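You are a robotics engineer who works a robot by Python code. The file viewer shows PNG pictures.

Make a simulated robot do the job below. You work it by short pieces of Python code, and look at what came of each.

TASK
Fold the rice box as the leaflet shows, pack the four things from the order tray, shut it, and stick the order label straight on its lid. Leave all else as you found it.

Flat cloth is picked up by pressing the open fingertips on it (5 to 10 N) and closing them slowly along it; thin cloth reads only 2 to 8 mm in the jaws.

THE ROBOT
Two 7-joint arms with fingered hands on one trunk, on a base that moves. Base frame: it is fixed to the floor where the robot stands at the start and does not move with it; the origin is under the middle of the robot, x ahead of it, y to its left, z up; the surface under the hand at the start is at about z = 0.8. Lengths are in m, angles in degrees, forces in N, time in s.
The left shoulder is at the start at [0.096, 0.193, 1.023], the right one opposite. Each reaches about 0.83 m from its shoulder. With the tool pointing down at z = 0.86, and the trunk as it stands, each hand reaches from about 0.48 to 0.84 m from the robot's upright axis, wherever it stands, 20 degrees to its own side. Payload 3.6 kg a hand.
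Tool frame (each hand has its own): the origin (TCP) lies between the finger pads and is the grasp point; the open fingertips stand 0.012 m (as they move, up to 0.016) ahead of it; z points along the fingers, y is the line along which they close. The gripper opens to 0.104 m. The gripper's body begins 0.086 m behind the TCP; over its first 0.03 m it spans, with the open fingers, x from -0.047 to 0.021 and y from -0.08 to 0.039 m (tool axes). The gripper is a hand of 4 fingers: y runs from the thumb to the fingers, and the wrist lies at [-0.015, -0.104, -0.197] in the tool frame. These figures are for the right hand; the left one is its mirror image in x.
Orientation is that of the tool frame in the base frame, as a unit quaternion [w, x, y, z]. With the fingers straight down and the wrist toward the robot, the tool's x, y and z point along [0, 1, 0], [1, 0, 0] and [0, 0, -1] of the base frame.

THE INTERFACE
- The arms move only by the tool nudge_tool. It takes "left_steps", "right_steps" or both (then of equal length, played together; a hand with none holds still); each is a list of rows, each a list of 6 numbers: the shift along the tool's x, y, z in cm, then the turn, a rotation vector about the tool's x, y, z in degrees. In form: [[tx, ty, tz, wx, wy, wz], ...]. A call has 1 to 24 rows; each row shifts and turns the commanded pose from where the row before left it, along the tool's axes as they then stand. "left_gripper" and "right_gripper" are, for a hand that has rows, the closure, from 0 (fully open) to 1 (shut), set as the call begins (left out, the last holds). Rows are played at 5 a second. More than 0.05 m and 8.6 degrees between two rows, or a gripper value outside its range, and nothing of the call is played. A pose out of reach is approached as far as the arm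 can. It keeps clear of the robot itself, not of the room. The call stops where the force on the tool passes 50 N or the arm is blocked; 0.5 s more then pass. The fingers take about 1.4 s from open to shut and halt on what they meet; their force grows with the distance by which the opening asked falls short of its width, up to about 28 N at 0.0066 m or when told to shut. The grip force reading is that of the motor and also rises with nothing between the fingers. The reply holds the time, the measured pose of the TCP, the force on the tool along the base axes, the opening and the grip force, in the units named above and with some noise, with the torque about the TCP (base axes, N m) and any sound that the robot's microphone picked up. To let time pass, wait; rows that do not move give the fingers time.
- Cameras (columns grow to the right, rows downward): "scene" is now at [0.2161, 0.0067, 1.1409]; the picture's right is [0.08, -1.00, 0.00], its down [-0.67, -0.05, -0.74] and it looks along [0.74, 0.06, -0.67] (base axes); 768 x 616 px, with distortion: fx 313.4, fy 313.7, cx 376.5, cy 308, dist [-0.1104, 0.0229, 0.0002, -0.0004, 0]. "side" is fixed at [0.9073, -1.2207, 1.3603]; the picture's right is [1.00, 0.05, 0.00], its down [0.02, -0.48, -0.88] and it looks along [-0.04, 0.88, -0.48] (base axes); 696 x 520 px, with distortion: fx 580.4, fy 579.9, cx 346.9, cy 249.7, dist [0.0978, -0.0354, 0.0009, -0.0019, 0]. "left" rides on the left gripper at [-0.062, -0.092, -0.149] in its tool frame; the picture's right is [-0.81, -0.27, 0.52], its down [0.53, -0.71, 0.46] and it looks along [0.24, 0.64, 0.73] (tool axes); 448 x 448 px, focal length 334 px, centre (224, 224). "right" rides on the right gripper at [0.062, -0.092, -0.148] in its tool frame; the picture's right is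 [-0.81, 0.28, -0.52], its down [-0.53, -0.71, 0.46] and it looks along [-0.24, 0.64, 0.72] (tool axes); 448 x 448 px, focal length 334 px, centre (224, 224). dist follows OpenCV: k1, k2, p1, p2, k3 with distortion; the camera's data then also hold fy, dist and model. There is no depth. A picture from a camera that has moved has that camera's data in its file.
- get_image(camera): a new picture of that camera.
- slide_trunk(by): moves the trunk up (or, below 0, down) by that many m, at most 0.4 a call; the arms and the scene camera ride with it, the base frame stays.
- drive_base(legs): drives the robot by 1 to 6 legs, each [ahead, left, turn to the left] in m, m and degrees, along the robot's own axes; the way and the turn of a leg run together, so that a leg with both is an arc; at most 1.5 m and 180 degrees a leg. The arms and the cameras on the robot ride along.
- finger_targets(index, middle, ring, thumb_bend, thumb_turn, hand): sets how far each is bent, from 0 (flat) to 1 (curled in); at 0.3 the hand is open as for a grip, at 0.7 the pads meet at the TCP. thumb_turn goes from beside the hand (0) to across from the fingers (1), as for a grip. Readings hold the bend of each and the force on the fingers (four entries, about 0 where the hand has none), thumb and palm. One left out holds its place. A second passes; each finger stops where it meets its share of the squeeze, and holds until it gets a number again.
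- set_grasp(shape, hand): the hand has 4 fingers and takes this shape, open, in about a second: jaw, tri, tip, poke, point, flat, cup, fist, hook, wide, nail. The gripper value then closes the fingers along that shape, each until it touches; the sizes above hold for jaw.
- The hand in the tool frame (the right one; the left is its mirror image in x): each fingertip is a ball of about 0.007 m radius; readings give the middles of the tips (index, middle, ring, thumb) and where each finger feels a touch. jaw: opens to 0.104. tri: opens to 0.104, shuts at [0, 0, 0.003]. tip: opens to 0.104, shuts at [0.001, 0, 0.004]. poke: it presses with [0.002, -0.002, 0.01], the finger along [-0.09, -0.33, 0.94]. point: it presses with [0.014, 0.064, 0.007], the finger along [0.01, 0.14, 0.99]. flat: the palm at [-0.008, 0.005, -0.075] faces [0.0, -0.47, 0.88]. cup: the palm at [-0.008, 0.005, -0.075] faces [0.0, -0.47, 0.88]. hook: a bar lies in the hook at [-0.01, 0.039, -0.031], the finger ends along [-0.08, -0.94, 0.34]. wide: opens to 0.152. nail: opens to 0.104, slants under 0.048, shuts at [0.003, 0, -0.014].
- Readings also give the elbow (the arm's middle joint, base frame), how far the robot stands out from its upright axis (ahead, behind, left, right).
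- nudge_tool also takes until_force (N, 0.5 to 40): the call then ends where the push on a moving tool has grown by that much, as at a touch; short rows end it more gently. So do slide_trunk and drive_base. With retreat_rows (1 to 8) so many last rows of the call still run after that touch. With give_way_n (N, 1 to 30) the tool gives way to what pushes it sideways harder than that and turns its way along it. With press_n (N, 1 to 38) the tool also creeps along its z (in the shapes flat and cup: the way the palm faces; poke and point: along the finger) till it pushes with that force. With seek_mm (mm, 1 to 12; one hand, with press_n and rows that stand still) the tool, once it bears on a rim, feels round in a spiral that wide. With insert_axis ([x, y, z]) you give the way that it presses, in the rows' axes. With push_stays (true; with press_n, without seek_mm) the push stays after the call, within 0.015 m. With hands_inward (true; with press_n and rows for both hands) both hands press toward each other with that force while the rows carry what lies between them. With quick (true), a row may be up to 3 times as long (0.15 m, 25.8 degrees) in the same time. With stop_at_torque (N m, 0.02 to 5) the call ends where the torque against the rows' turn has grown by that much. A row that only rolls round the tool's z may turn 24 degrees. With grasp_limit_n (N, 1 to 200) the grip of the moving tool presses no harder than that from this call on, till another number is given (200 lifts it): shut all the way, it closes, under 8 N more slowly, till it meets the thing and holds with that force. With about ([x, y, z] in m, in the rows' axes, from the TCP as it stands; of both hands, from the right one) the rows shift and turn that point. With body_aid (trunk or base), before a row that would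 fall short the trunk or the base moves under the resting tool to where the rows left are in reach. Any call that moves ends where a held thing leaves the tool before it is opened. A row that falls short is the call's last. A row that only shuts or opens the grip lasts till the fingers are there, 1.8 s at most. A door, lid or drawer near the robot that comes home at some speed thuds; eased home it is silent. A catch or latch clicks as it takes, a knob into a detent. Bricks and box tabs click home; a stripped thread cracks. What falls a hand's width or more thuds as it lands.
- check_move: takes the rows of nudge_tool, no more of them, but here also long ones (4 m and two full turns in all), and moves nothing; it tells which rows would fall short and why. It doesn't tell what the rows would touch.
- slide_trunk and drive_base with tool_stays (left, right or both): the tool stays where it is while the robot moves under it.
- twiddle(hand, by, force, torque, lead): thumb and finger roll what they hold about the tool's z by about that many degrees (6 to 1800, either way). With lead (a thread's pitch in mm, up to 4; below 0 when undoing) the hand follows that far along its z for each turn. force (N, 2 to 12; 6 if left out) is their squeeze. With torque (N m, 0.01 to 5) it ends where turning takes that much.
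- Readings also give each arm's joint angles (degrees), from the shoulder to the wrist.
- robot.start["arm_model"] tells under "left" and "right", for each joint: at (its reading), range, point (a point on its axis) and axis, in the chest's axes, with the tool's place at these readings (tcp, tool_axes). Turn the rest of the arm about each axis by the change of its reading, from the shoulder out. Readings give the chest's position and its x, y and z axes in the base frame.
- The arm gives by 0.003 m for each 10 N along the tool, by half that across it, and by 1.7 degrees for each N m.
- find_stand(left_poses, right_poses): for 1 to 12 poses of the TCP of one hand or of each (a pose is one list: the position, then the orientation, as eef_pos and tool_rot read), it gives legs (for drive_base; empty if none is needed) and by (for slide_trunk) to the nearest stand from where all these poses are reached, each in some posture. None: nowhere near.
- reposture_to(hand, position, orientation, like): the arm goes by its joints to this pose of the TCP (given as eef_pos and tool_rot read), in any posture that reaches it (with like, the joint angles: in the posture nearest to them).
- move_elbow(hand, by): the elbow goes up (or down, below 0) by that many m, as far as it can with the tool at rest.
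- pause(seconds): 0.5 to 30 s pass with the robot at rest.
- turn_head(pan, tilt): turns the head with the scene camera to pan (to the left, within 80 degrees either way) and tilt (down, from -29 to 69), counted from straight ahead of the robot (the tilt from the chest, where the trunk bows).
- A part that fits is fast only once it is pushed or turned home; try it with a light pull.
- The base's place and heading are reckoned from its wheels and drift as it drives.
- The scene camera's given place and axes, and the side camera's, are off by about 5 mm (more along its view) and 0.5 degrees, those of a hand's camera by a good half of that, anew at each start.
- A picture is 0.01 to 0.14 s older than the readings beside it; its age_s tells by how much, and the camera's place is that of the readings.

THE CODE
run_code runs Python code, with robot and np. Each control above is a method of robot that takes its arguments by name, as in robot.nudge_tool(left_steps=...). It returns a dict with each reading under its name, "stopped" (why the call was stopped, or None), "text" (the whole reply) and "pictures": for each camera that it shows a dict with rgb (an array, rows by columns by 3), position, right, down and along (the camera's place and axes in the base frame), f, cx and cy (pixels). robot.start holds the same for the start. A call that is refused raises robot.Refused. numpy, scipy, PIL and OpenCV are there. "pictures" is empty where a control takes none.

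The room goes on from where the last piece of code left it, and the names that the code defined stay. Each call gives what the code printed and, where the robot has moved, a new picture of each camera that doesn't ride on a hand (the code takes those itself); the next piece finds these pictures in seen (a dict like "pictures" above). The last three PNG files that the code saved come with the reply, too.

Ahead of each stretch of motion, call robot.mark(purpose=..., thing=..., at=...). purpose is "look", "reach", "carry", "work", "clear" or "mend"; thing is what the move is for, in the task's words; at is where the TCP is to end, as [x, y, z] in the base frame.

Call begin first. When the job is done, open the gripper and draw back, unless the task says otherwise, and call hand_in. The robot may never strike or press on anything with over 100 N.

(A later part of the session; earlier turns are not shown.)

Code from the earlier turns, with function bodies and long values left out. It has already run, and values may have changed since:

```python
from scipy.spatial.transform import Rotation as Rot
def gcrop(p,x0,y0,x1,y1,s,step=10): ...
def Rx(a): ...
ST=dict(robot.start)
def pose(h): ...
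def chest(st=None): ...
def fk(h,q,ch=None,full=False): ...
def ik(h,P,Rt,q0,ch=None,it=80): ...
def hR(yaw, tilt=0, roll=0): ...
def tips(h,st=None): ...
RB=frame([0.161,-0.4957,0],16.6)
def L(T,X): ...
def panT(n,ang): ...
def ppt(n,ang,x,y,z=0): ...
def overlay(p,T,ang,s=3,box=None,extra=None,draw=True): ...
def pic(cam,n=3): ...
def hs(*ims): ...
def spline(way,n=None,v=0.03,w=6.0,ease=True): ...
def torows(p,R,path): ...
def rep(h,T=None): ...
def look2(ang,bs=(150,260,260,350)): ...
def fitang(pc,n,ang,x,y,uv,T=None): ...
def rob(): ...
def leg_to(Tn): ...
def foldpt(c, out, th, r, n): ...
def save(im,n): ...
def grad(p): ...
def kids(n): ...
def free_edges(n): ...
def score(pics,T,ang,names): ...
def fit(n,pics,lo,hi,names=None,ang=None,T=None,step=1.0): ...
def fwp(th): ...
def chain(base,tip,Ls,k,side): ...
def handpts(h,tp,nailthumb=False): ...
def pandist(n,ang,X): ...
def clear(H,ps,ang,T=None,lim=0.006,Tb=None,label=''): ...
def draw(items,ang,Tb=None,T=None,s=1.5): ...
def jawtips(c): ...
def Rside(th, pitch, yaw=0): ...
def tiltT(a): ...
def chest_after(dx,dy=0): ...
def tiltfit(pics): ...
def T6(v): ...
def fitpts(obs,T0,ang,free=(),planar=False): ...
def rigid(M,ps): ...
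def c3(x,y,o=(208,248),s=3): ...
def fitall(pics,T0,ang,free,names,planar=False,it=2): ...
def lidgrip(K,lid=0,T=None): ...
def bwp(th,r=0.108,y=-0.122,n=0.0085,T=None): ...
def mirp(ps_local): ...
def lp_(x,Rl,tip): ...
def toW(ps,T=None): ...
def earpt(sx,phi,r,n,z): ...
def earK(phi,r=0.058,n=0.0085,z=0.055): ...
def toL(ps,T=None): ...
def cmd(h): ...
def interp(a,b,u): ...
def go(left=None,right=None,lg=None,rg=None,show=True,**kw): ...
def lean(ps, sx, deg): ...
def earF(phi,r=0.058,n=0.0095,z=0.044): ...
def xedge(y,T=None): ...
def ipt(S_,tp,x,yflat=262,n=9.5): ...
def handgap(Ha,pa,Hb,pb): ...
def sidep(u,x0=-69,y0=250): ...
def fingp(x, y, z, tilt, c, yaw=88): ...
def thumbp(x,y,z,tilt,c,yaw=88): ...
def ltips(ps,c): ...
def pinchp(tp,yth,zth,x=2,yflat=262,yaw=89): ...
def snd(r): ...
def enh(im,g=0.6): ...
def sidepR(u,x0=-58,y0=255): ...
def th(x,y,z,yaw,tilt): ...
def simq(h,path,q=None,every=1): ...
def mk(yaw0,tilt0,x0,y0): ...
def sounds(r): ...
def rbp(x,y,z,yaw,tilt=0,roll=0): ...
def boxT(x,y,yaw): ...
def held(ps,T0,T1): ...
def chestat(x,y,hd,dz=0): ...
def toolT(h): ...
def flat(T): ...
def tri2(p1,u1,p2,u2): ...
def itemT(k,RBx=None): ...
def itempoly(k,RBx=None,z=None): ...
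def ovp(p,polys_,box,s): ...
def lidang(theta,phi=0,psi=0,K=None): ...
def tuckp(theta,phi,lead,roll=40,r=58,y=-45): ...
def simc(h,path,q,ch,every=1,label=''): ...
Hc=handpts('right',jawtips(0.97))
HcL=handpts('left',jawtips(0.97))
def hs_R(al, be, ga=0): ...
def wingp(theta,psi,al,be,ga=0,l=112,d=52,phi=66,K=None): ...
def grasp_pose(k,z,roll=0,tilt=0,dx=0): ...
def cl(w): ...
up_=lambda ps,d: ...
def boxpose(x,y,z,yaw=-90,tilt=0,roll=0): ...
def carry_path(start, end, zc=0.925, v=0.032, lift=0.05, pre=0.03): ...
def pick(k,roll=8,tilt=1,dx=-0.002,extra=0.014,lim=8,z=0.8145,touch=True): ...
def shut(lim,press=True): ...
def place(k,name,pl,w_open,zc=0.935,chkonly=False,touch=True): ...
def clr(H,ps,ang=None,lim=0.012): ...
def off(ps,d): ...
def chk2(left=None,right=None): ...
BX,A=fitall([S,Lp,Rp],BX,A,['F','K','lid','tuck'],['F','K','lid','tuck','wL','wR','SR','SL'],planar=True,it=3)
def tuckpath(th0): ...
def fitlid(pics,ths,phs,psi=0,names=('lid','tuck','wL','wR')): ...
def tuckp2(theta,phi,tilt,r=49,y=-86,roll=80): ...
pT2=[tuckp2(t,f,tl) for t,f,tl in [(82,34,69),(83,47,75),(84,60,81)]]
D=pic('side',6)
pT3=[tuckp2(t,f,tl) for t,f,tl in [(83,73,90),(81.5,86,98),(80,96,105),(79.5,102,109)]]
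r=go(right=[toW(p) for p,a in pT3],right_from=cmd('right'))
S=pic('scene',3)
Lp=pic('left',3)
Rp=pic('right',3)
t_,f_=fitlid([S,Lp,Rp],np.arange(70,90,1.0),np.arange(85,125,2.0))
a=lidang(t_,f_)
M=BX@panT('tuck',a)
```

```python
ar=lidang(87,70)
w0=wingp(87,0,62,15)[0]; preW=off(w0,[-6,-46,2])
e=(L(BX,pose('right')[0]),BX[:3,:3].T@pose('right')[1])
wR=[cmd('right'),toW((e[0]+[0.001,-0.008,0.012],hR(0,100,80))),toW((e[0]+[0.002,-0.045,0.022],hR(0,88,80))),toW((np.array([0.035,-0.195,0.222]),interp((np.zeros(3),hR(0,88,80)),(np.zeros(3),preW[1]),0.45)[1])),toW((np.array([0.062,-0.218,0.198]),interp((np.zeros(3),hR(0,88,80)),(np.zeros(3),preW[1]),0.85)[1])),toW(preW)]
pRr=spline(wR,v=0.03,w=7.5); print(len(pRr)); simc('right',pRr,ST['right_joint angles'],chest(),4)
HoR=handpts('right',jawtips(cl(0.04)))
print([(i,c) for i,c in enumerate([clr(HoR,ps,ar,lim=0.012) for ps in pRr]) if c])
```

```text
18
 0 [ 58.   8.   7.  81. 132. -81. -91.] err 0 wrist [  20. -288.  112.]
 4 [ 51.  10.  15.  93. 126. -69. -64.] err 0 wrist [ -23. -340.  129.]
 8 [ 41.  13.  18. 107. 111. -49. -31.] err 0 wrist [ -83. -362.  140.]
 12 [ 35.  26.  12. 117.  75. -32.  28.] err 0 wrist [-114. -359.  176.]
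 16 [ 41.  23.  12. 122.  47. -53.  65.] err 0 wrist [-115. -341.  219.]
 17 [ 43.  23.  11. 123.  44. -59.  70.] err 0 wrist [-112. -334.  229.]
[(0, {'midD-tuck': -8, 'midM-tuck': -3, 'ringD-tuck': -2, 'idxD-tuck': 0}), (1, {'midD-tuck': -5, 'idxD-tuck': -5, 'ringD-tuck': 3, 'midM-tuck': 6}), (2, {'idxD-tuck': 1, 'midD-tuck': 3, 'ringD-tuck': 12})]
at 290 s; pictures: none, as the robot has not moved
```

```python
Z3=np.zeros(3); Ri=lambda a_,b_,k: interp((Z3,a_),(Z3,b_),k)[1]
wR=[cmd('right'),toW((np.array([0.022,-0.094,0.229]),hR(0,98,80))),toW((np.array([0.030,-0.104,0.240]),hR(0,88,80))),toW((np.array([0.034,-0.145,0.240]),hR(0,80,80))),toW((np.array([0.045,-0.20,0.222]),Ri(hR(0,80,80),preW[1],0.5))),toW((np.array([0.064,-0.218,0.198]),Ri(hR(0,80,80),preW[1],0.87))),toW(preW)]
pRr=spline(wR,v=0.028,w=7.5); print(len(pRr))
print([(i,c) for i,c in enumerate([clr(HoR,ps,ar,lim=0.008) for ps in pRr]) if c])
robot.mark(purpose='reach',thing='right wing of the lid',at=toW(preW)[0].tolist())
r=go(right=pRr,right_from=cmd('right'),rg=cl(0.04))
S=pic('scene',4); D=pic('side',4); Lp=pic('left',4); Rp=pic('right',4)
t_,f_=fitlid([S,Lp,Rp],np.arange(78,96,1.0),np.arange(50,90,3.0))
A.update(lidang(t_,f_))
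BX,A=fitall([S,Lp,Rp],BX,A,['F','K','lid','tuck'],['F','K','lid','tuck','wL','wR','SR','SL'],planar=True,it=3)
save(hs(overlay(Lp,BX,A,2,(0,0,448,448)),overlay(Rp,BX,A,2,(0,0,448,448))),'a.png')
save(hs(overlay(S,BX,A,4),overlay(D,BX,A,3)),'b.png')
```

```text
18
[(0, {'midD-tuck': -8, 'idxD-tuck': -4, 'midM-tuck': -1, 'ringD-tuck': 0}), (1, {'idxD-tuck': -7, 'midD-tuck': 0, 'idxM-tuck': 4, 'ringD-tuck': 8}), (2, {'idxD-tuck': 3})]
t=295.1 stopped: None | right joints allow a turn about the tool's z of: [0.0, -340.0]
  left [0.732 0.039 0.997] F [0.3, -0.1, 0.2] open 0.0606 ff [0.0, 0.0, 0.0, 0.0, 0.1, 0.0] q [54, 35, -1, 102, 67, -48, 57]
  right [ 0.798 -0.38   0.996] F [0.1, 0.7, -0.5] open 0.0411 ff [0.0, 0.0, 0.1, 0.0, 0.1, 0.0] q [135, 77, -123, 122, 163, 28, 7]
[(np.float64(7.9), np.float64(91.0), np.float64(65.0)), (np.float64(7.8), np.float64(91.0), np.float64(62.0)), (np.float64(7.6), np.float64(90.0), np.float64(62.0)), (np.float64(7.5), np.float64(90.0), np.float64(59.0))]
score 7.0 {'F': 84.9, 'K': 87.1, 'lid': 2.1, 'tuck': 64.8} moved [ 0.5 -0.4  0. ] -0.02
at 295 s; pictures: scene, side, a.png, b.png
```

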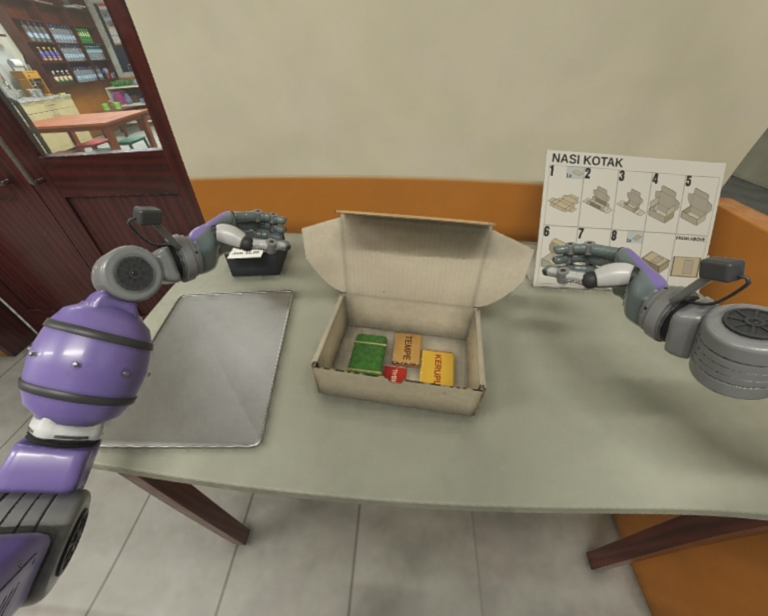

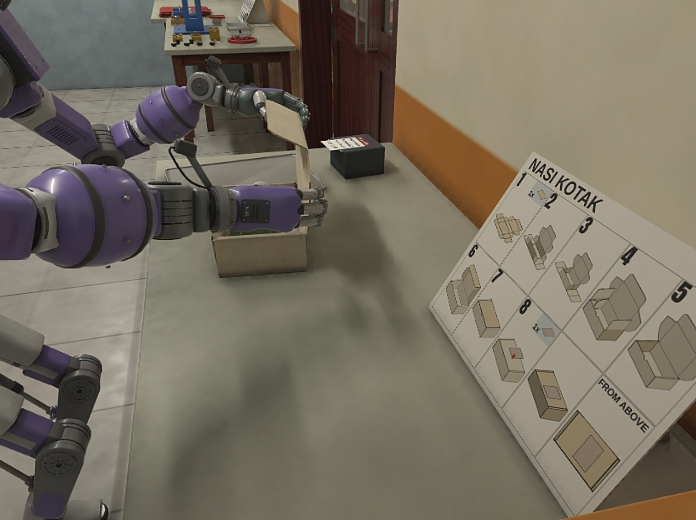

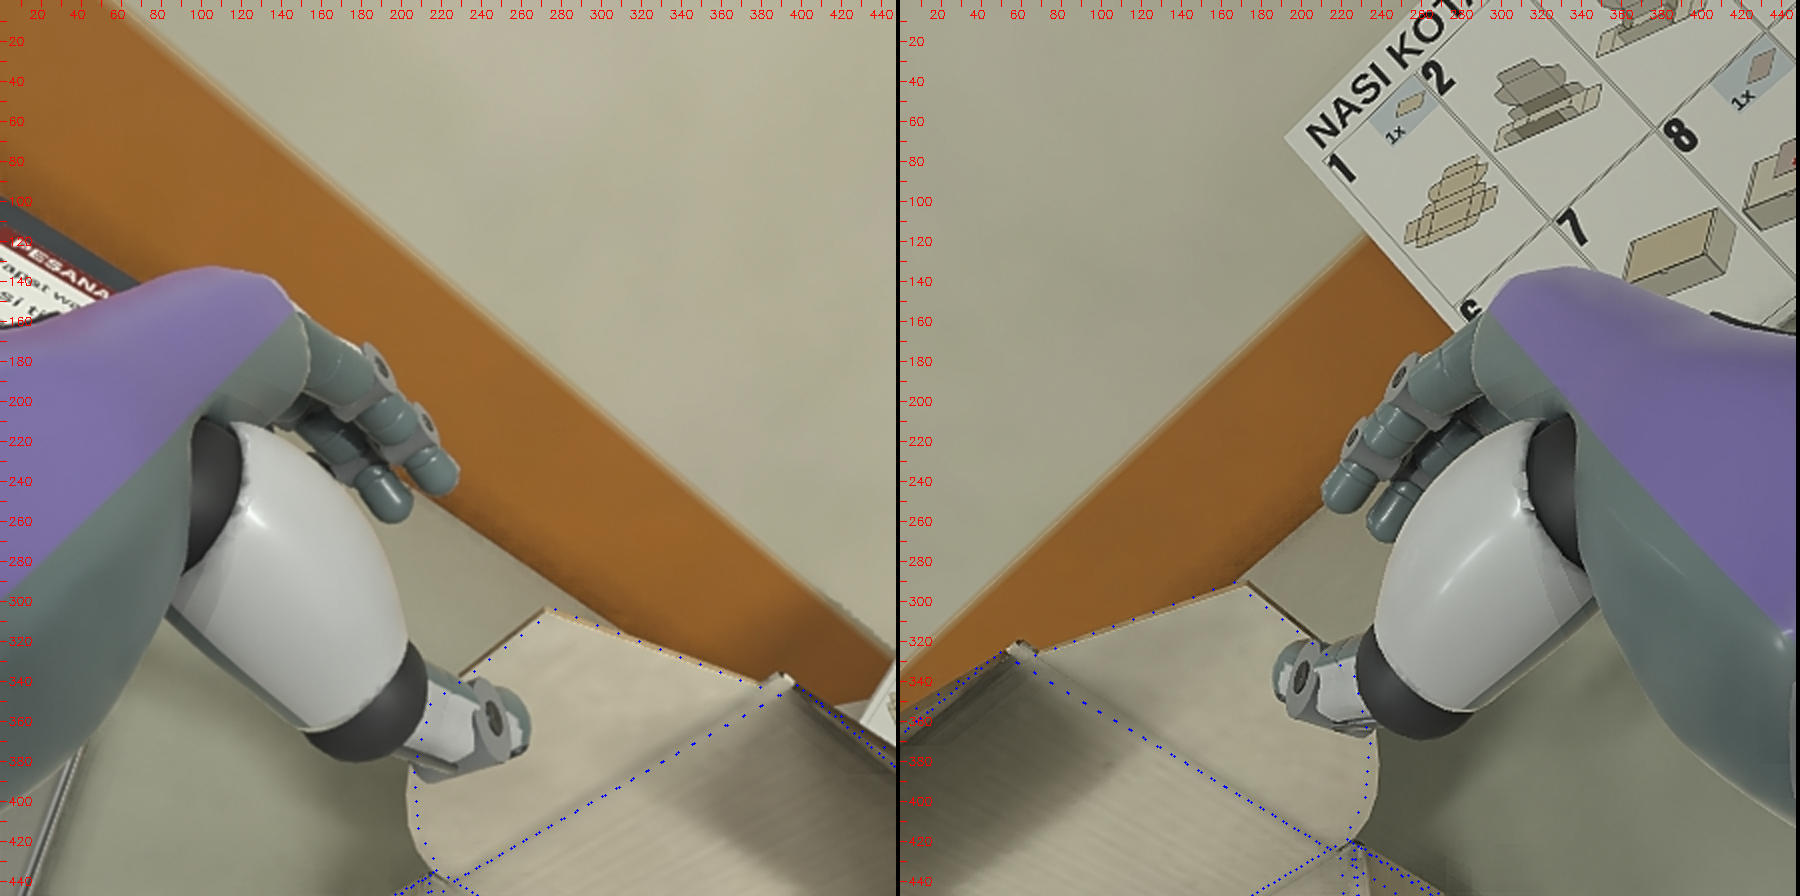

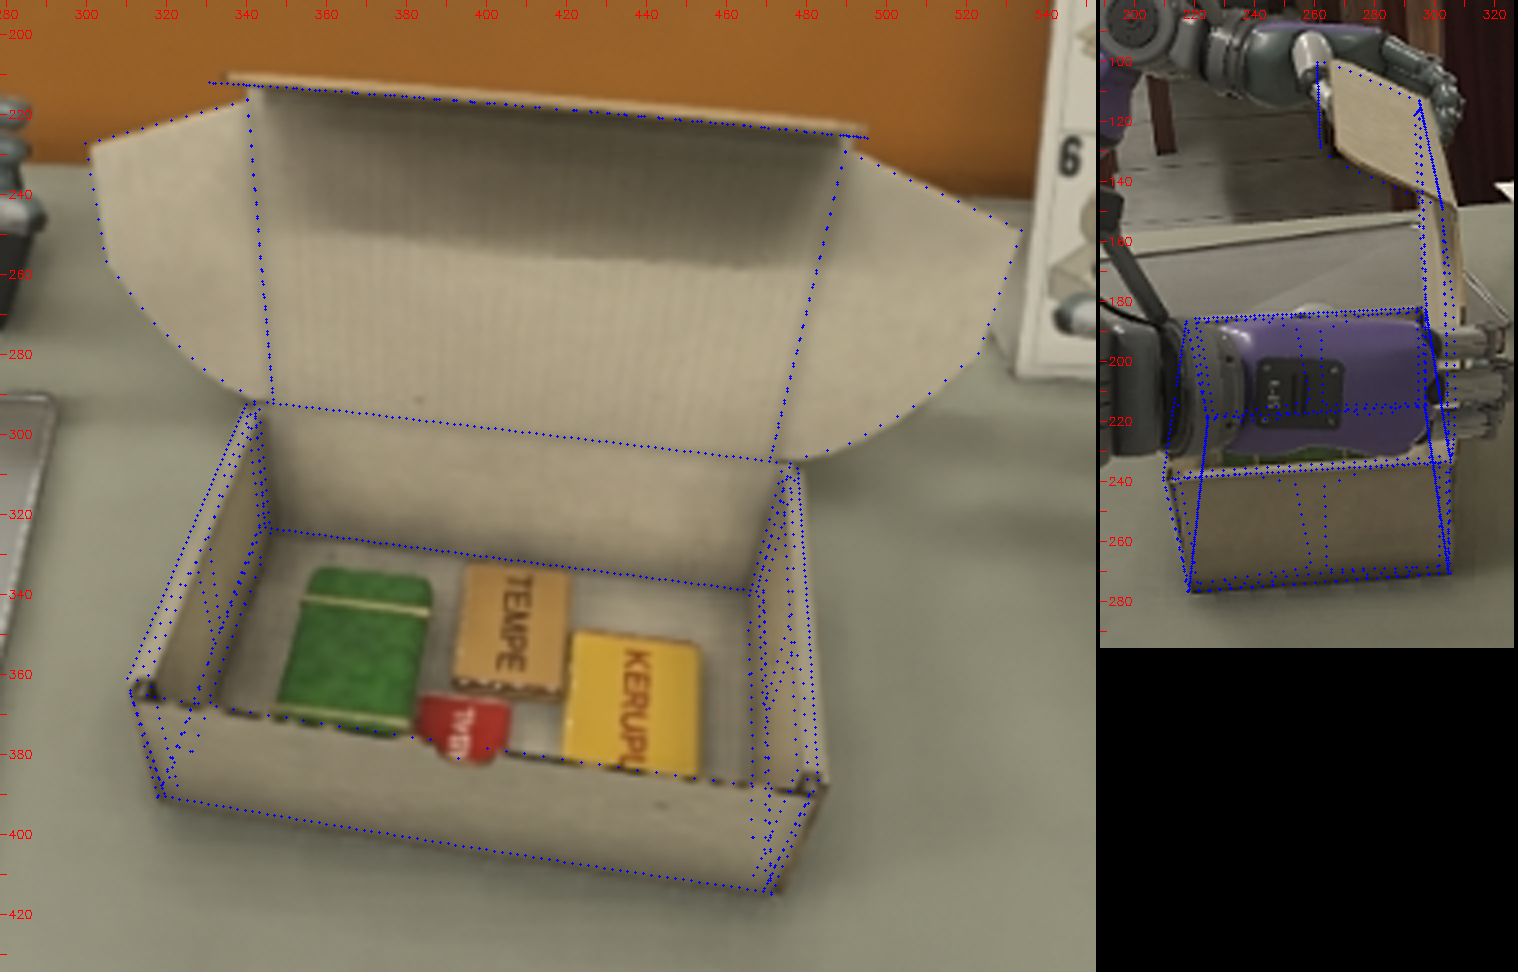

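```python
print(L(RB,np.array(ST['right_elbow'])).round(3),L(RB,np.array(ST['left_elbow'])).round(3))
TH0=180-A['K']-A['lid']
psis=[12,22,34,47,60,73,85,96]
def wingpath(d=51,l=110):
    out=[]
    for f in psis:
        th_=np.interp(f,[0,20,45,62],[87,84,90,93]); al=np.interp(f,[0,20,60,96],[56,45,28,22]); be=np.interp(f,[0,96],[15,25])
        out.append(wingp(th_,f,al,be,l=l,d=d,phi=65))
    return out
pW=wingpath(); pD=[wingp(t,96,22,np.interp(t,[44,93],[14,25]),l=110,d=51,phi=65) for t in (84,74,64,54,46)]
w0=wingp(TH0,0,56,15,l=110,d=51)[0]
chk2([toL(w0)]+[toL(p) for p,a in pW+pD],[toW(w0)]+[toW(p) for p,a in pW+pD])
q=simc('right',[toW(w0)]+[toW(p) for p,a in pW+pD],ST['right_joint angles'],chest(),2,'R')
q=simc('left',[toL(w0)]+[toL(p) for p,a in pW+pD],ST['left_joint angles'],chest(),2,'L')
```

```text
[ 0.235 -0.341  1.128] [0.277 0.524 0.901]
right hand would fall short: row 2, 3, 4, 5, 6, 7, 8, 9 (row 2: joint 3, 5 at its end (1 is at the shoulder); short by 0.016 m and 5.0 degrees; another posture of the arm reaches the last pose; with body_aid the robot looks for a place from which the rows are in reach)
left fingertips at the last pose, as now bent (base frame): [[0.656, -0.044, 0.931], [0.652, -0.043, 0.914], [0.644, -0.041, 0.899], [0.637, -0.117, 0.925]]
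right fingertips at the last pose, as now bent (base frame): [[0.696, -0.315, 0.93], [0.692, -0.317, 0.914], [0.686, -0.323, 0.899], [0.665, -0.27, 0.925]]
R 0 [ 144.   60. -138.  124.  164.   49.   19.] err 0 wrist [-111. -267.  225.]
R 2 [100.  64. -93. 134. 164.  71.  -3.] err 16 wrist [-164. -224.  202.]
R 4 [ 42.  -0. -12. 136. 158.  75. -88.] err 0 wrist [-172. -167.  242.]
R 6 [ 45.  -5. -20. 134. 141.  83. -84.] err 0 wrist [-177. -116.  253.]
R 8 [ 47.  -9. -25. 130. 133.  88. -82.] err 0 wrist [-175.  -81.  261.]
R 10 [ 38.  -5. -30. 135. 128.  83. -74.] err 0 wrist [-214.  -83.  226.]
R 12 [ 28.   1. -34. 135. 122.  75. -61.] err 0 wrist [-244.  -84.  179.]
R 13 [ 25.   3. -35. 134. 119.  72. -55.] err 0 wrist [-253.  -84.  157.]
L 0 [ 53.  28.  -5. 110.  45. -49.  73.] err 0 wrist [-111.  267.  225.]
L 2 [ 47.  22.  -3. 124.  21. -59.  87.] err 0 wrist [-158.  220.  231.]
L 4 [ 47.  13.  -8. 129.   1. -70.  93.] err 0 wrist [-172.  167.  242.]
L 6 [ 49.   7. -15. 131. -16. -79.  96.] err 0 wrist [-177.  116.  253.]
L 8 [ 51.   2. -21. 130. -25. -85.  97.] err 0 wrist [-175.   81.  261.]
L 10 [ 40.   5. -22. 136. -28. -78. 102.] err 0 wrist [-214.   82.  227.]
L 12 [ 28.   7. -22. 138. -34. -65. 110.] err 0 wrist [-244.   84.  179.]
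L 13 [ 24.   7. -22. 137. -37. -59. 114.] err 0 wrist [-253.   84.  157.]
at 295 s; pictures: scene, side
```

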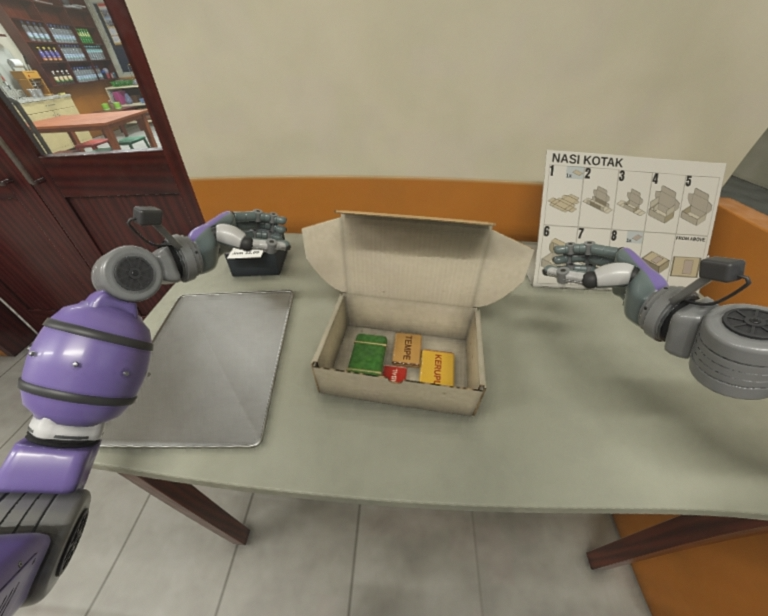

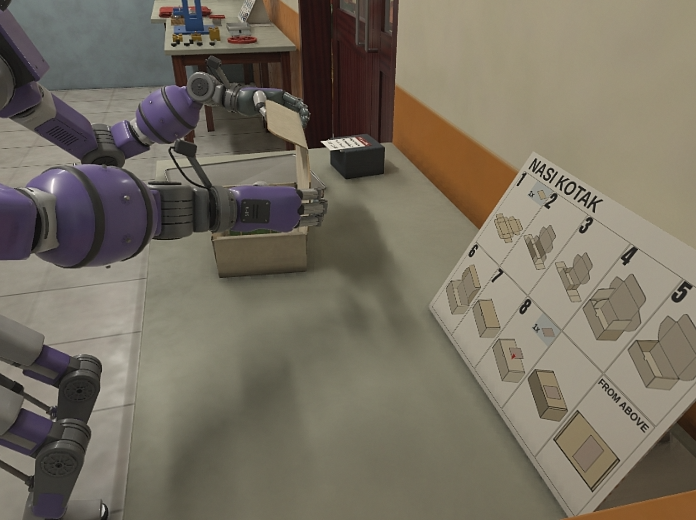

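```python
qa=np.array(ST['right_joint angles']); ch=chest(); XE=-0.22
preW=off(w0,[-6,-46,2])
def swing(qb,n=12,show=True):
    out=[]
    for k in np.linspace(0,1,n+1):
        q=qa+(qb-qa)*k; P,R,pts,_=fk('right',q,ch,True); out.append(((L(BX,P)*1000).round().tolist(),clr(HoR,(P,R),lim=0.05),(L(RB,pts[3])*1000).round().tolist()))
    return out
for like in ([43,23,11,123,44,-59,70],[70,60,-40,122,70,-30,60]):
    qb,e,a_=ik('right',*toW(preW),like,ch,it=16); print(qb.round(),e)
    for o in swing(qb): print('  ',o)
```

```text
[ 42.  19.  10. 124.  33. -59.  74.] 5.551115123125783e-17
   ([72.0, -213.0, 193.0], {'thD-wR': 31, 'idxD-wR': 34, 'midD-wR': 37, 'ringD-wR': 44}, [234.0, -341.0, 1130.0])
   ([49.0, -137.0, 224.0], {'ringM-wR': -10, 'ringD-wR': -9, 'midD-wR': -2, 'midM-wR': -1}, [261.0, -332.0, 1125.0])
   ([13.0, -72.0, 247.0], {'midM-tuck': -10, 'idxD-tuck': -8, 'midD-tuck': -6, 'midP-tuck': -4}, [285.0, -320.0, 1113.0])
   ([-26.0, -23.0, 265.0], {'midM-tuck': -7, 'ringM-tuck': -7, 'ringP-tuck': -7, 'midD-tuck': -5}, [307.0, -307.0, 1095.0])
   ([-61.0, 12.0, 279.0], {'ringM-tuck': 9, 'ringP-tuck': 9, 'palm-tuck': 19, 'ringD-tuck': 21}, [324.0, -292.0, 1072.0])
   ([-85.0, 33.0, 291.0], {'ringP-tuck': 36, 'ringM-tuck': 36, 'palm-tuck': 39, 'ringD-tuck': 48}, [335.0, -276.0, 1045.0])
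   ([-95.0, 43.0, 301.0], {}, [340.0, -259.0, 1014.0])
   ([-87.0, 42.0, 309.0], {}, [338.0, -242.0, 982.0])
   ([-63.0, 29.0, 313.0], {'palm-tuck': 42, 'ringP-tuck': 45, 'ringD-tuck': 45, 'ringM-tuck': 45}, [329.0, -224.0, 949.0])
   ([-25.0, 0.0, 308.0], {'ringD-tuck': 23, 'palm-tuck': 24, 'ringM-tuck': 29, 'ringP-tuck': 30}, [313.0, -205.0, 918.0])
   ([19.0, -49.0, 289.0], {'ringD-tuck': 14, 'thD-tuck': 21, 'ringP-tuck': 22, 'ringM-tuck': 23}, [290.0, -187.0, 888.0])
   ([59.0, -119.0, 251.0], {'thD-tuck': 3, 'ringD-wR': 3, 'midD-lid': 12, 'midD-tuck': 13}, [261.0, -167.0, 862.0])
   ([78.0, -210.0, 191.0], {'thD-wR': 22, 'idxD-wR': 35, 'midD-wR': 38, 'thP-wR': 40}, [226.0, -147.0, 841.0])
[ 42.  48.  -9. 124.  24. -43. 111.] 2.5438405243138006e-16
   ([72.0, -213.0, 193.0], {'thD-wR': 31, 'idxD-wR': 34, 'midD-wR': 37, 'ringD-wR': 44}, [234.0, -341.0, 1130.0])
   ([54.0, -161.0, 215.0], {'midD-wR': -6, 'ringD-wR': -6, 'midM-wR': -2, 'ringM-wR': 2}, [248.0, -337.0, 1123.0])
   ([30.0, -117.0, 231.0], {'idxD-tuck': 4, 'ringM-wR': 5, 'ringP-wR': 5, 'ringD-wR': 7}, [260.0, -332.0, 1112.0])
   ([4.0, -82.0, 240.0], {'idxM-tuck': -10, 'idxD-tuck': -7, 'idxP-tuck': 2, 'midM-tuck': 4}, [271.0, -326.0, 1099.0])
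   ([-20.0, -57.0, 243.0], {'idxP-tuck': -10, 'idxM-tuck': -9, 'idxD-tuck': -1, 'midM-tuck': 5}, [279.0, -321.0, 1082.0])
   ([-37.0, -40.0, 243.0], {'idxP-tuck': -4, 'idxM-tuck': -4, 'idxD-tuck': 10, 'midM-tuck': 11}, [284.0, -315.0, 1063.0])
   ([-44.0, -31.0, 239.0], {'idxP-tuck': 3, 'idxM-tuck': 3, 'midM-tuck': 16, 'midP-tuck': 16}, [285.0, -309.0, 1043.0])
   ([-40.0, -31.0, 233.0], {'idxP-tuck': 3, 'idxM-tuck': 3, 'idxD-tuck': 18, 'midM-tuck': 19}, [283.0, -303.0, 1021.0])
   ([-26.0, -39.0, 227.0], {'idxP-tuck': 3, 'idxM-tuck': 3, 'palm-tuck': 16, 'idxD-tuck': 16}, [276.0, -297.0, 999.0])
   ([-3.0, -59.0, 219.0], {'idxP-tuck': 1, 'idxM-tuck': 1, 'idxD-tuck': 13, 'midM-tuck': 17}, [265.0, -291.0, 978.0])
   ([26.0, -92.0, 211.0], {'idxM-tuck': 7, 'ringM-wR': 8, 'ringP-wR': 8, 'idxD-tuck': 9}, [250.0, -285.0, 957.0])
   ([55.0, -142.0, 202.0], {'midM-wR': -9, 'midD-wR': -9, 'ringD-wR': -9, 'ringM-wR': -8}, [230.0, -279.0, 938.0])
   ([78.0, -210.0, 191.0], {'thD-wR': 22, 'idxD-wR': 35, 'midD-wR': 38, 'thP-wR': 40}, [207.0, -273.0, 922.0])
at 295 s; pictures: none, as the robot has not moved
```

```python
def wingseq(al0=56,be0=15,be1=25,be2=14,ga=0,d=51,l=110,kb=(0,96)):
    w0=wingp(TH0,0,al0,be0,ga,l=l,d=d,phi=65)
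    out=[]
    for f in psis:
        th_=np.interp(f,[0,20,45,62],[87,84,90,93]); al=np.interp(f,[0,20,60,96],[al0,al0-11,28,22]); be=np.interp(f,kb,[be0,be1])
        out.append(wingp(th_,f,al,be,ga*(1-f/96),l=l,d=d,phi=65))
    dn=[wingp(t,96,22,np.interp(t,[44,93],[be2,be1]),l=l,d=d,phi=65) for t in (84,74,64,54,46)]
    return w0,out,dn
def tryR(path):
    t=robot.check_move(right_steps=torows(*pose('right'),path))['text']; return t.split('\n')[0][:150]
for be0 in (5,-5,-15,-25):
    for al0 in (56,46):
        w0_,o_,d_=wingseq(al0,be0,15,12,kb=(30,96))
        pre=off(w0_[0],[-6,-46,2])
        print(be0,al0,tryR([toW(pre),toW(w0_[0])]+[toW(p) for p,a in o_+d_]))
# self-motion at the present pose
def swivel(h,P,R,q,steps,dz):
    q=np.array(q,float); out=[]
    for i in range(steps):
        p,Rr,pts,axs=fk(h,q,ch,True); J=np.vstack([np.cross(axs,p-pts).T,axs.T]); nvec=np.linalg.svd(J)[2][-1]
        de=sum(np.cross(axs[j],pts[3]-pts[j])*nvec[j] for j in range(3)); s=np.sign(de[2]*dz) if i==0 else np.sign(nvec@prev); prev=nvec*s
        q=q+prev*6/abs(nvec).max()
        for k in range(3):
            p,Rr,pts,axs=fk(h,q,ch,True); J=np.vstack([np.cross(axs,p-pts).T,axs.T]); q=q+np.degrees(np.linalg.pinv(J)@np.r_[P-p,Rot.from_matrix(R@Rr.T).as_rotvec()])
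        out.append((q.round().tolist(),round(pts[3][2],3)))
    return out
for o in swivel('right',*pose('right'),qa,30,-1)[::3]: print(o)
```

```text
5 56 every row is in reach
5 46 every row is in reach
-5 56 every row is in reach
-5 46 every row is in reach
-15 56 every row is in reach
-15 46 every row is in reach
-25 56 every row is in reach
-25 46 every row is in reach
([129.0, 77.0, -117.0, 122.0, 165.0, 27.0, 4.0], np.float64(1.124))
([113.0, 79.0, -99.0, 122.0, 170.0, 27.0, -4.0], np.float64(1.106))
([97.0, 79.0, -81.0, 122.0, 176.0, 26.0, -12.0], np.float64(1.091))
([81.0, 77.0, -63.0, 122.0, 181.0, 26.0, -20.0], np.float64(1.073))
([66.0, 75.0, -45.0, 122.0, 189.0, 27.0, -31.0], np.float64(1.051))
([52.0, 69.0, -28.0, 122.0, 199.0, 28.0, -47.0], np.float64(1.017))
([44.0, 60.0, -15.0, 122.0, 210.0, 33.0, -65.0], np.float64(0.972))
([41.0, 48.0, -4.0, 122.0, 219.0, 40.0, -83.0], np.float64(0.922))
([41.0, 33.0, 6.0, 122.0, 223.0, 51.0, -101.0], np.float64(0.871))
([45.0, 15.0, 16.0, 122.0, 223.0, 65.0, -118.0], np.float64(0.838))
at 295 s; pictures: scene, side
```

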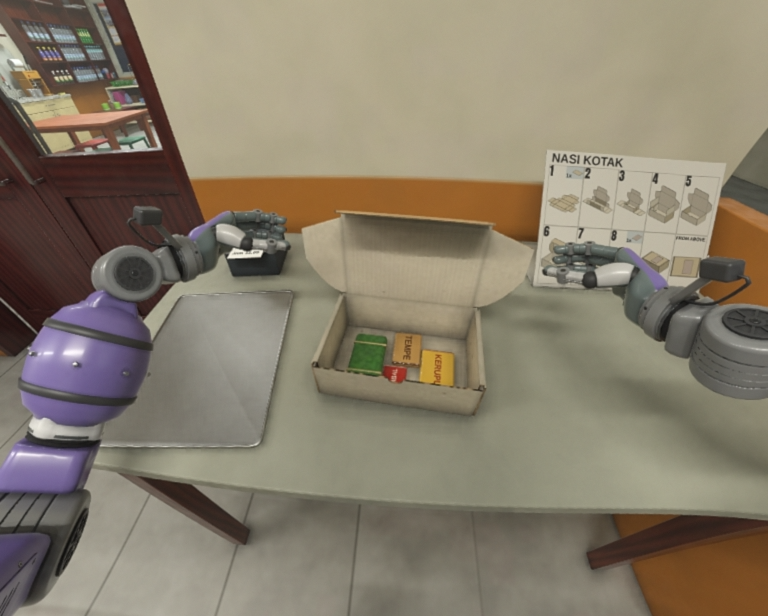

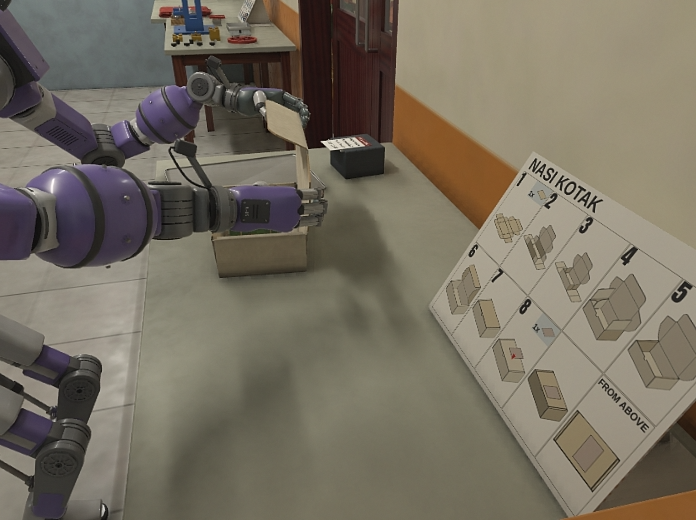

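```python
wR0,wRo,wRd=wingseq(56,-4,15,12,kb=(30,96)); wL0,wLo,wLd=wingseq(56,10,20,13,kb=(30,96))
preR=off(wR0[0],[-4,-32,1]); preL=off(wL0[0],[-4,-32,1])
sR=[toW(interp((L(BX,pose('right')[0]),BX[:3,:3].T@pose('right')[1]),preR,0.55)),toW(preR),toW(wR0[0])]
pl_=pose('left'); sL=[interp(pl_,toL(preL),0.55),toL(preL),toL(wL0[0])]
chk2(sL+[toL(p) for p,a in wLo+wLd],sR+[toW(p) for p,a in wRo+wRd])
HoL=handpts('left',jawtips(cl(0.04)))
print([clr(HoR,p,A,0.015) for p in sR],[clr(HoL,p,A,0.015) for p in sL])
print([handgap(Hc,toW(p[0]),HcL,toL(q_[0]))[2] for p,q_ in zip(wRo+wRd,wLo+wLd)])
print([clr(Hc,toW(p),a,0.004) for p,a in wRd[-2:]])
robot.mark(purpose='reach',thing='wings of the lid',at=toW(wR0[0])[0].tolist())
r=go(left=sL,right=sR,lg=cl(0.04)); rep('left'); rep('right')
S=pic('scene',2); Lp=pic('left',2); Rp=pic('right',2)
save(hs(overlay(Lp,BX,A,2,(0,0,448,448)),overlay(Rp,BX,A,2,(0,0,448,448))),'a.png')
```

```text
every row is in reach
left fingertips at the last pose, as now bent (base frame): [[0.656, -0.044, 0.931], [0.652, -0.043, 0.914], [0.644, -0.041, 0.898], [0.637, -0.116, 0.925]]
right fingertips at the last pose, as now bent (base frame): [[0.696, -0.315, 0.931], [0.693, -0.317, 0.914], [0.687, -0.322, 0.899], [0.665, -0.27, 0.925]]
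[{}, {}, {'idxD-wR': 14, 'thD-wR': 14, 'ringD-wR': 14}] [{}, {}, {'ringM-wL': 6, 'ringD-wL': 7, 'idxD-wL': 14, 'thD-wL': 14}]
[294, 288, 277, 247, 185, 146, 108, 73, 73, 73, 74, 74, 74]
[{'idxD-wR': -2, 'thD-wR': -1, 'thP-wR': 0, 'midD-wR': 0}, {'idxD-wR': -2, 'thD-wR': -1, 'thP-wR': 1, 'midD-wR': 1}]
t=297.0 stopped: None | left joints allow a turn about the tool's z of: [20.0, -140.0] right joints allow a turn about the tool's z of: [40.0, -270.0]
  left [ 0.747 -0.005  0.991] F [0.0, 0.6, -0.2] open 0.0399 ff [0.0, 0.0, 0.0, 0.0, 0.0, 0.0] q [51, 26, -2, 109, 48, -45, 70]
  right [ 0.801 -0.33   0.992] F [0.5, 0.5, -0.1] open 0.0411 ff [0.1, 0.0, 0.0, 0.1, 0.0, 0.0] q [116, 63, -116, 119, 137, 54, 36]
left tips(box mm) [[108.1, 176.4, 191.7], [107.5, 179.8, 175.5], [103.9, 187.0, 159.1], [61.9, 148.9, 186.0]] F(box) [ 0.1  0.6 -0.2] ff [0.0, 0.0, 0.0, 0.0, 0.0, 0.0]
   tool tips [[-0.006, 0.026, 0.0044], [0.0105, 0.0274, 0.0042], [0.028, 0.0285, -0.0008], [0.0002, -0.0277, 0.0022]] touch None
right tips(box mm) [[108.2, -175.8, 194.1], [109.0, -174.9, 177.1], [107.8, -177.9, 160.8], [61.9, -145.8, 187.7]] F(box) [ 0.6  0.4 -0.1] ff [0.1, 0.0, 0.0, 0.1, 0.0, 0.0]
   tool tips [[0.0062, 0.0274, 0.0042], [-0.0109, 0.0274, 0.0043], [-0.0269, 0.028, 0.0001], [0.0002, -0.0278, 0.0029]] touch None
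at 297 s; pictures: scene, side, a.png
```

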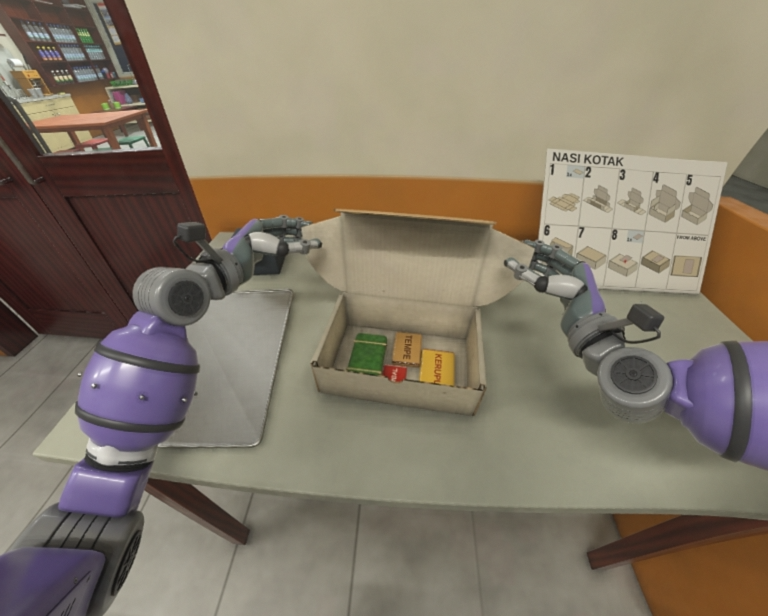

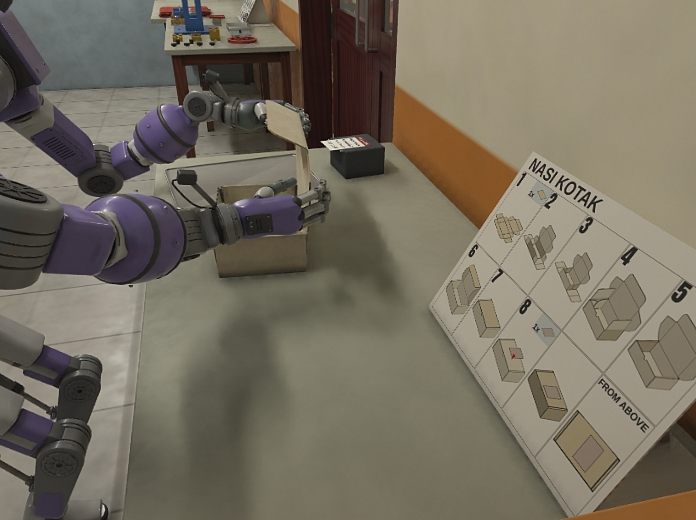

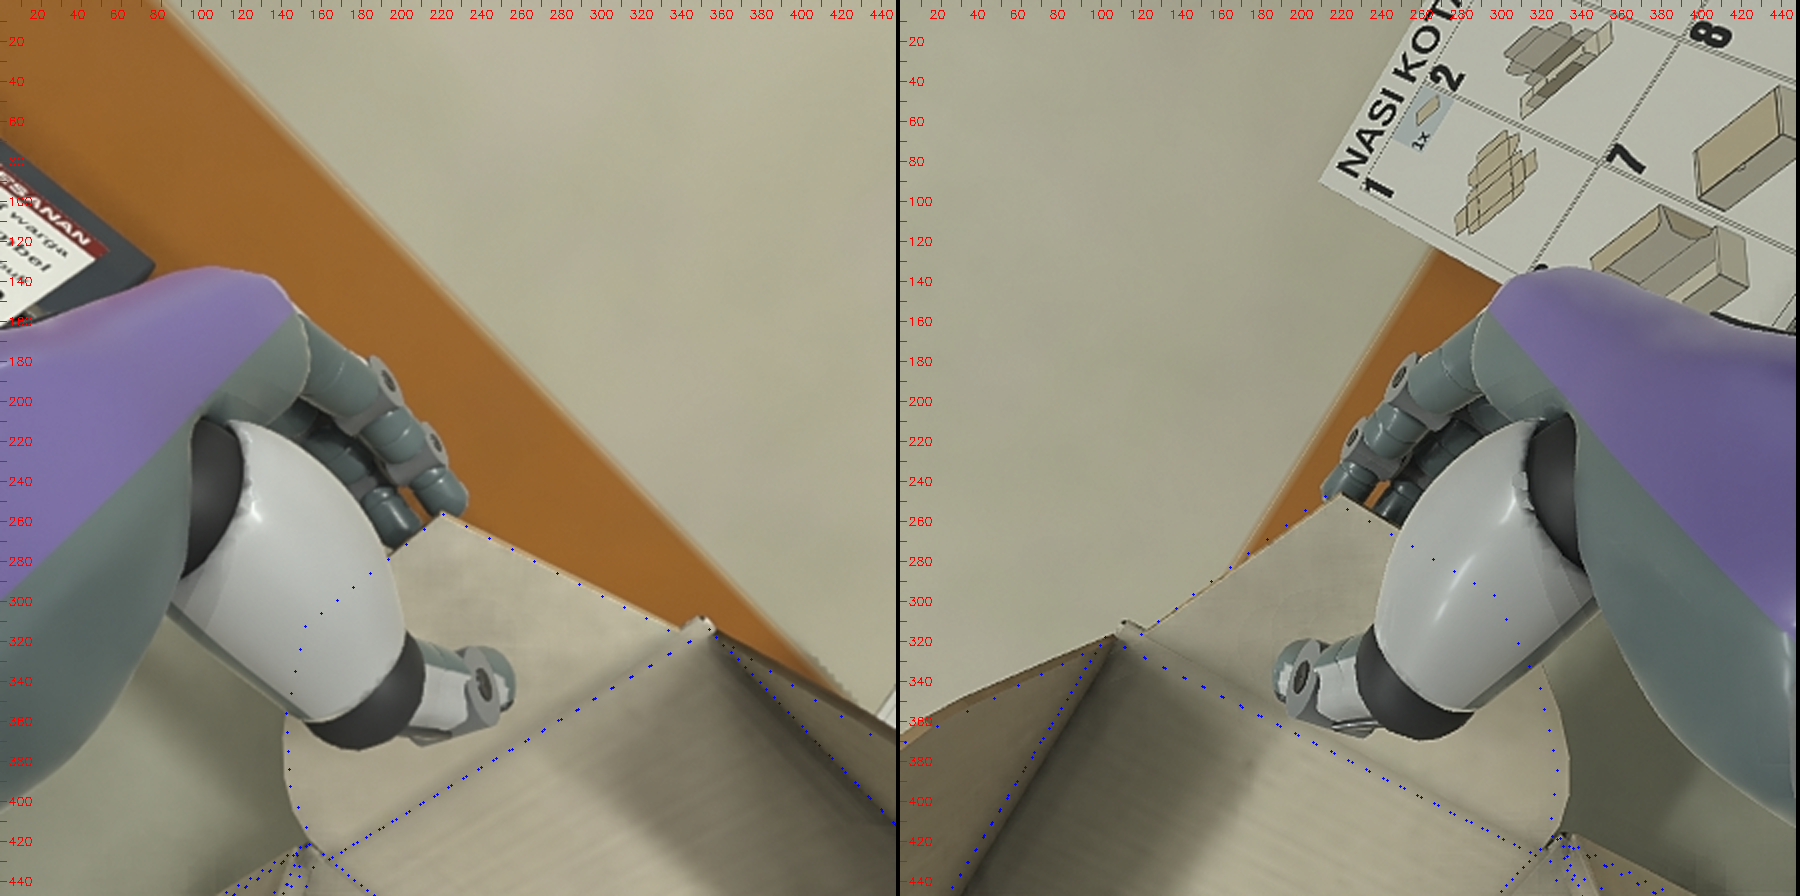

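```python
robot.mark(purpose='work',thing='wings of the lid',at=toW(wRo[-1][0])[0].tolist())
half=lambda a_,b_,k: interp(a_,b_,k)
r=go(left=[toL(wL0[0]),toL(half(wL0[0],wLo[0][0],0.3)),toL(half(wL0[0],wLo[0][0],0.65)),toL(wLo[0][0])],right=[toW(wR0[0]),toW(half(wR0[0],wRo[0][0],0.3)),toW(half(wR0[0],wRo[0][0],0.65)),toW(wRo[0][0])],lg=1.0,rg=1.0,grasp_limit_n=200,show=False); rep('left'); rep('right')
r=go(left=[toL(p) for p,a in wLo[1:4]],right=[toW(p) for p,a in wRo[1:4]]); rep('left'); rep('right')
def wingstate(rng_t=np.arange(72,98,1.0),rng_p=np.arange(0,111,3.0),phi=65):
    global S,D,Lp,Rp
    S=pic('scene',3); D=pic('side',2); Lp=pic('left',3); Rp=pic('right',3); pics=[S,Lp,Rp]
    t_=max((score(pics,BX,lidang(t,phi),['lid','tuck']),t) for t in rng_t)[1]; a=lidang(t_,phi)
    for n in ('wL','wR'): a[n]=max((score(pics,BX,{**a,n:f},[n]),f) for f in rng_p)[1]
    print('theta',t_,'wings',a['wL'],a['wR'])
    for h,n,sg in (('left','wL',1),('right','wR',-1)):
        X=L(BX@panT(n,a),tips(h))*1000; print(h,'(l,d,n)',np.c_[X[:,0]-157,sg*X[:,1]-111,X[:,2]].round(1).tolist())
    save(hs(overlay(Lp,BX,a,2,(0,0,448,448)),overlay(Rp,BX,a,2,(0,0,448,448))),'a.png'); save(hs(overlay(S,BX,a,4),overlay(D,BX,a,3)),'b.png'); return a
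a=wingstate()
```

```text
left tips(box mm) [[75.3, 167.9, 192.9], [73.9, 170.7, 176.2], [74.4, 181.2, 160.6], [54.4, 152.2, 188.7]] F(box) [1.3 0.5 0.4] ff [0.0, 0.5, 0.0, 0.0, 0.0, 0.0]
   tool tips [[-0.0058, 0.0105, 0.0041], [0.0112, 0.0113, 0.0041], [0.0279, 0.0184, -0.0007], [-0.0014, -0.0156, 0.0033]] touch [None, [0.0123, 0.0058, 0.0004], None, None]
right tips(box mm) [[77.7, -174.7, 191.6], [75.4, -168.5, 174.5], [78.7, -174.3, 159.0], [52.1, -149.4, 185.5]] F(box) [-0.3  0.4  0.3] ff [0.0, 0.5, 0.1, 0.0, 0.0, 0.1]
   tool tips [[0.0061, 0.0182, 0.0021], [-0.0112, 0.0124, 0.0041], [-0.0265, 0.0187, 0.0007], [-0.0002, -0.0177, 0.0043]] touch [None, [-0.0108, 0.0068, 0.0013], None, None]
t=299.6 stopped: None | left joints allow a turn about the tool's z of: [330.0, -100.0] right joints allow a turn about the tool's z of: [10.0, -220.0]
  left [ 0.713 -0.027  0.993] F [0.0, 2.9, -0.4] open 0.0018 ff [14.2, 7.4, 0.0, 0.0, 19.3, 0.1] q [43, 9, -5, 129, 0, -60, 92]
  right [ 0.761 -0.321  0.992] F [-0.3, -3.2, -1.3] open 0.0105 ff [8.9, 8.9, 3.0, 0.0, 19.1, 0.0] q [114, 50, -113, 133, 159, 96, 16]
left tips(box mm) [[52.2, 151.4, 193.7], [50.4, 155.0, 176.9], [46.3, 164.9, 163.3], [42.8, 143.4, 189.0]] F(box) [ 0.5  2.9 -0.4] ff [14.2, 7.4, 0.0, 0.0, 19.3, 0.1]
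   tool tips [[-0.0052, 0.0047, 0.0033], [0.0119, 0.0067, 0.0036], [0.0272, 0.0127, -0.0021], [0.0001, -0.0071, 0.001]] touch [[-0.0051, 0.0019, 0.0028], [0.0128, 0.0026, 0.0009], None, [-0.0016, -0.0024, 0.0031]]
right tips(box mm) [[54.2, -159.0, 194.3], [55.2, -156.6, 178.2], [53.4, -162.1, 161.6], [45.4, -149.2, 189.7]] F(box) [-0.8 -3.1 -1.3] ff [8.9, 8.9, 3.0, 0.0, 19.1, 0.0]
   tool tips [[0.0059, 0.014, 0.0018], [-0.0101, 0.0125, 0.0043], [-0.0268, 0.016, 0.0001], [0.0013, 0.0009, 0.0]] touch [[0.0053, 0.0091, -0.0004], [-0.0101, 0.0095, 0.0021], [-0.0264, 0.011, -0.0031], [0.0003, 0.0049, 0.0028]]
theta 88.0 wings 39.0 30.0
left (l,d,n) [[116.8, 48.2, -4.7], [100.1, 52.5, -5.1], [86.6, 63.1, -7.8], [112.4, 48.0, 7.7]]
right (l,d,n) [[117.3, 53.9, -2.7], [101.2, 51.6, -1.9], [84.7, 57.5, -2.5], [113.0, 49.9, 10.0]]
at 300 s; pictures: scene, side, a.png, b.png
```

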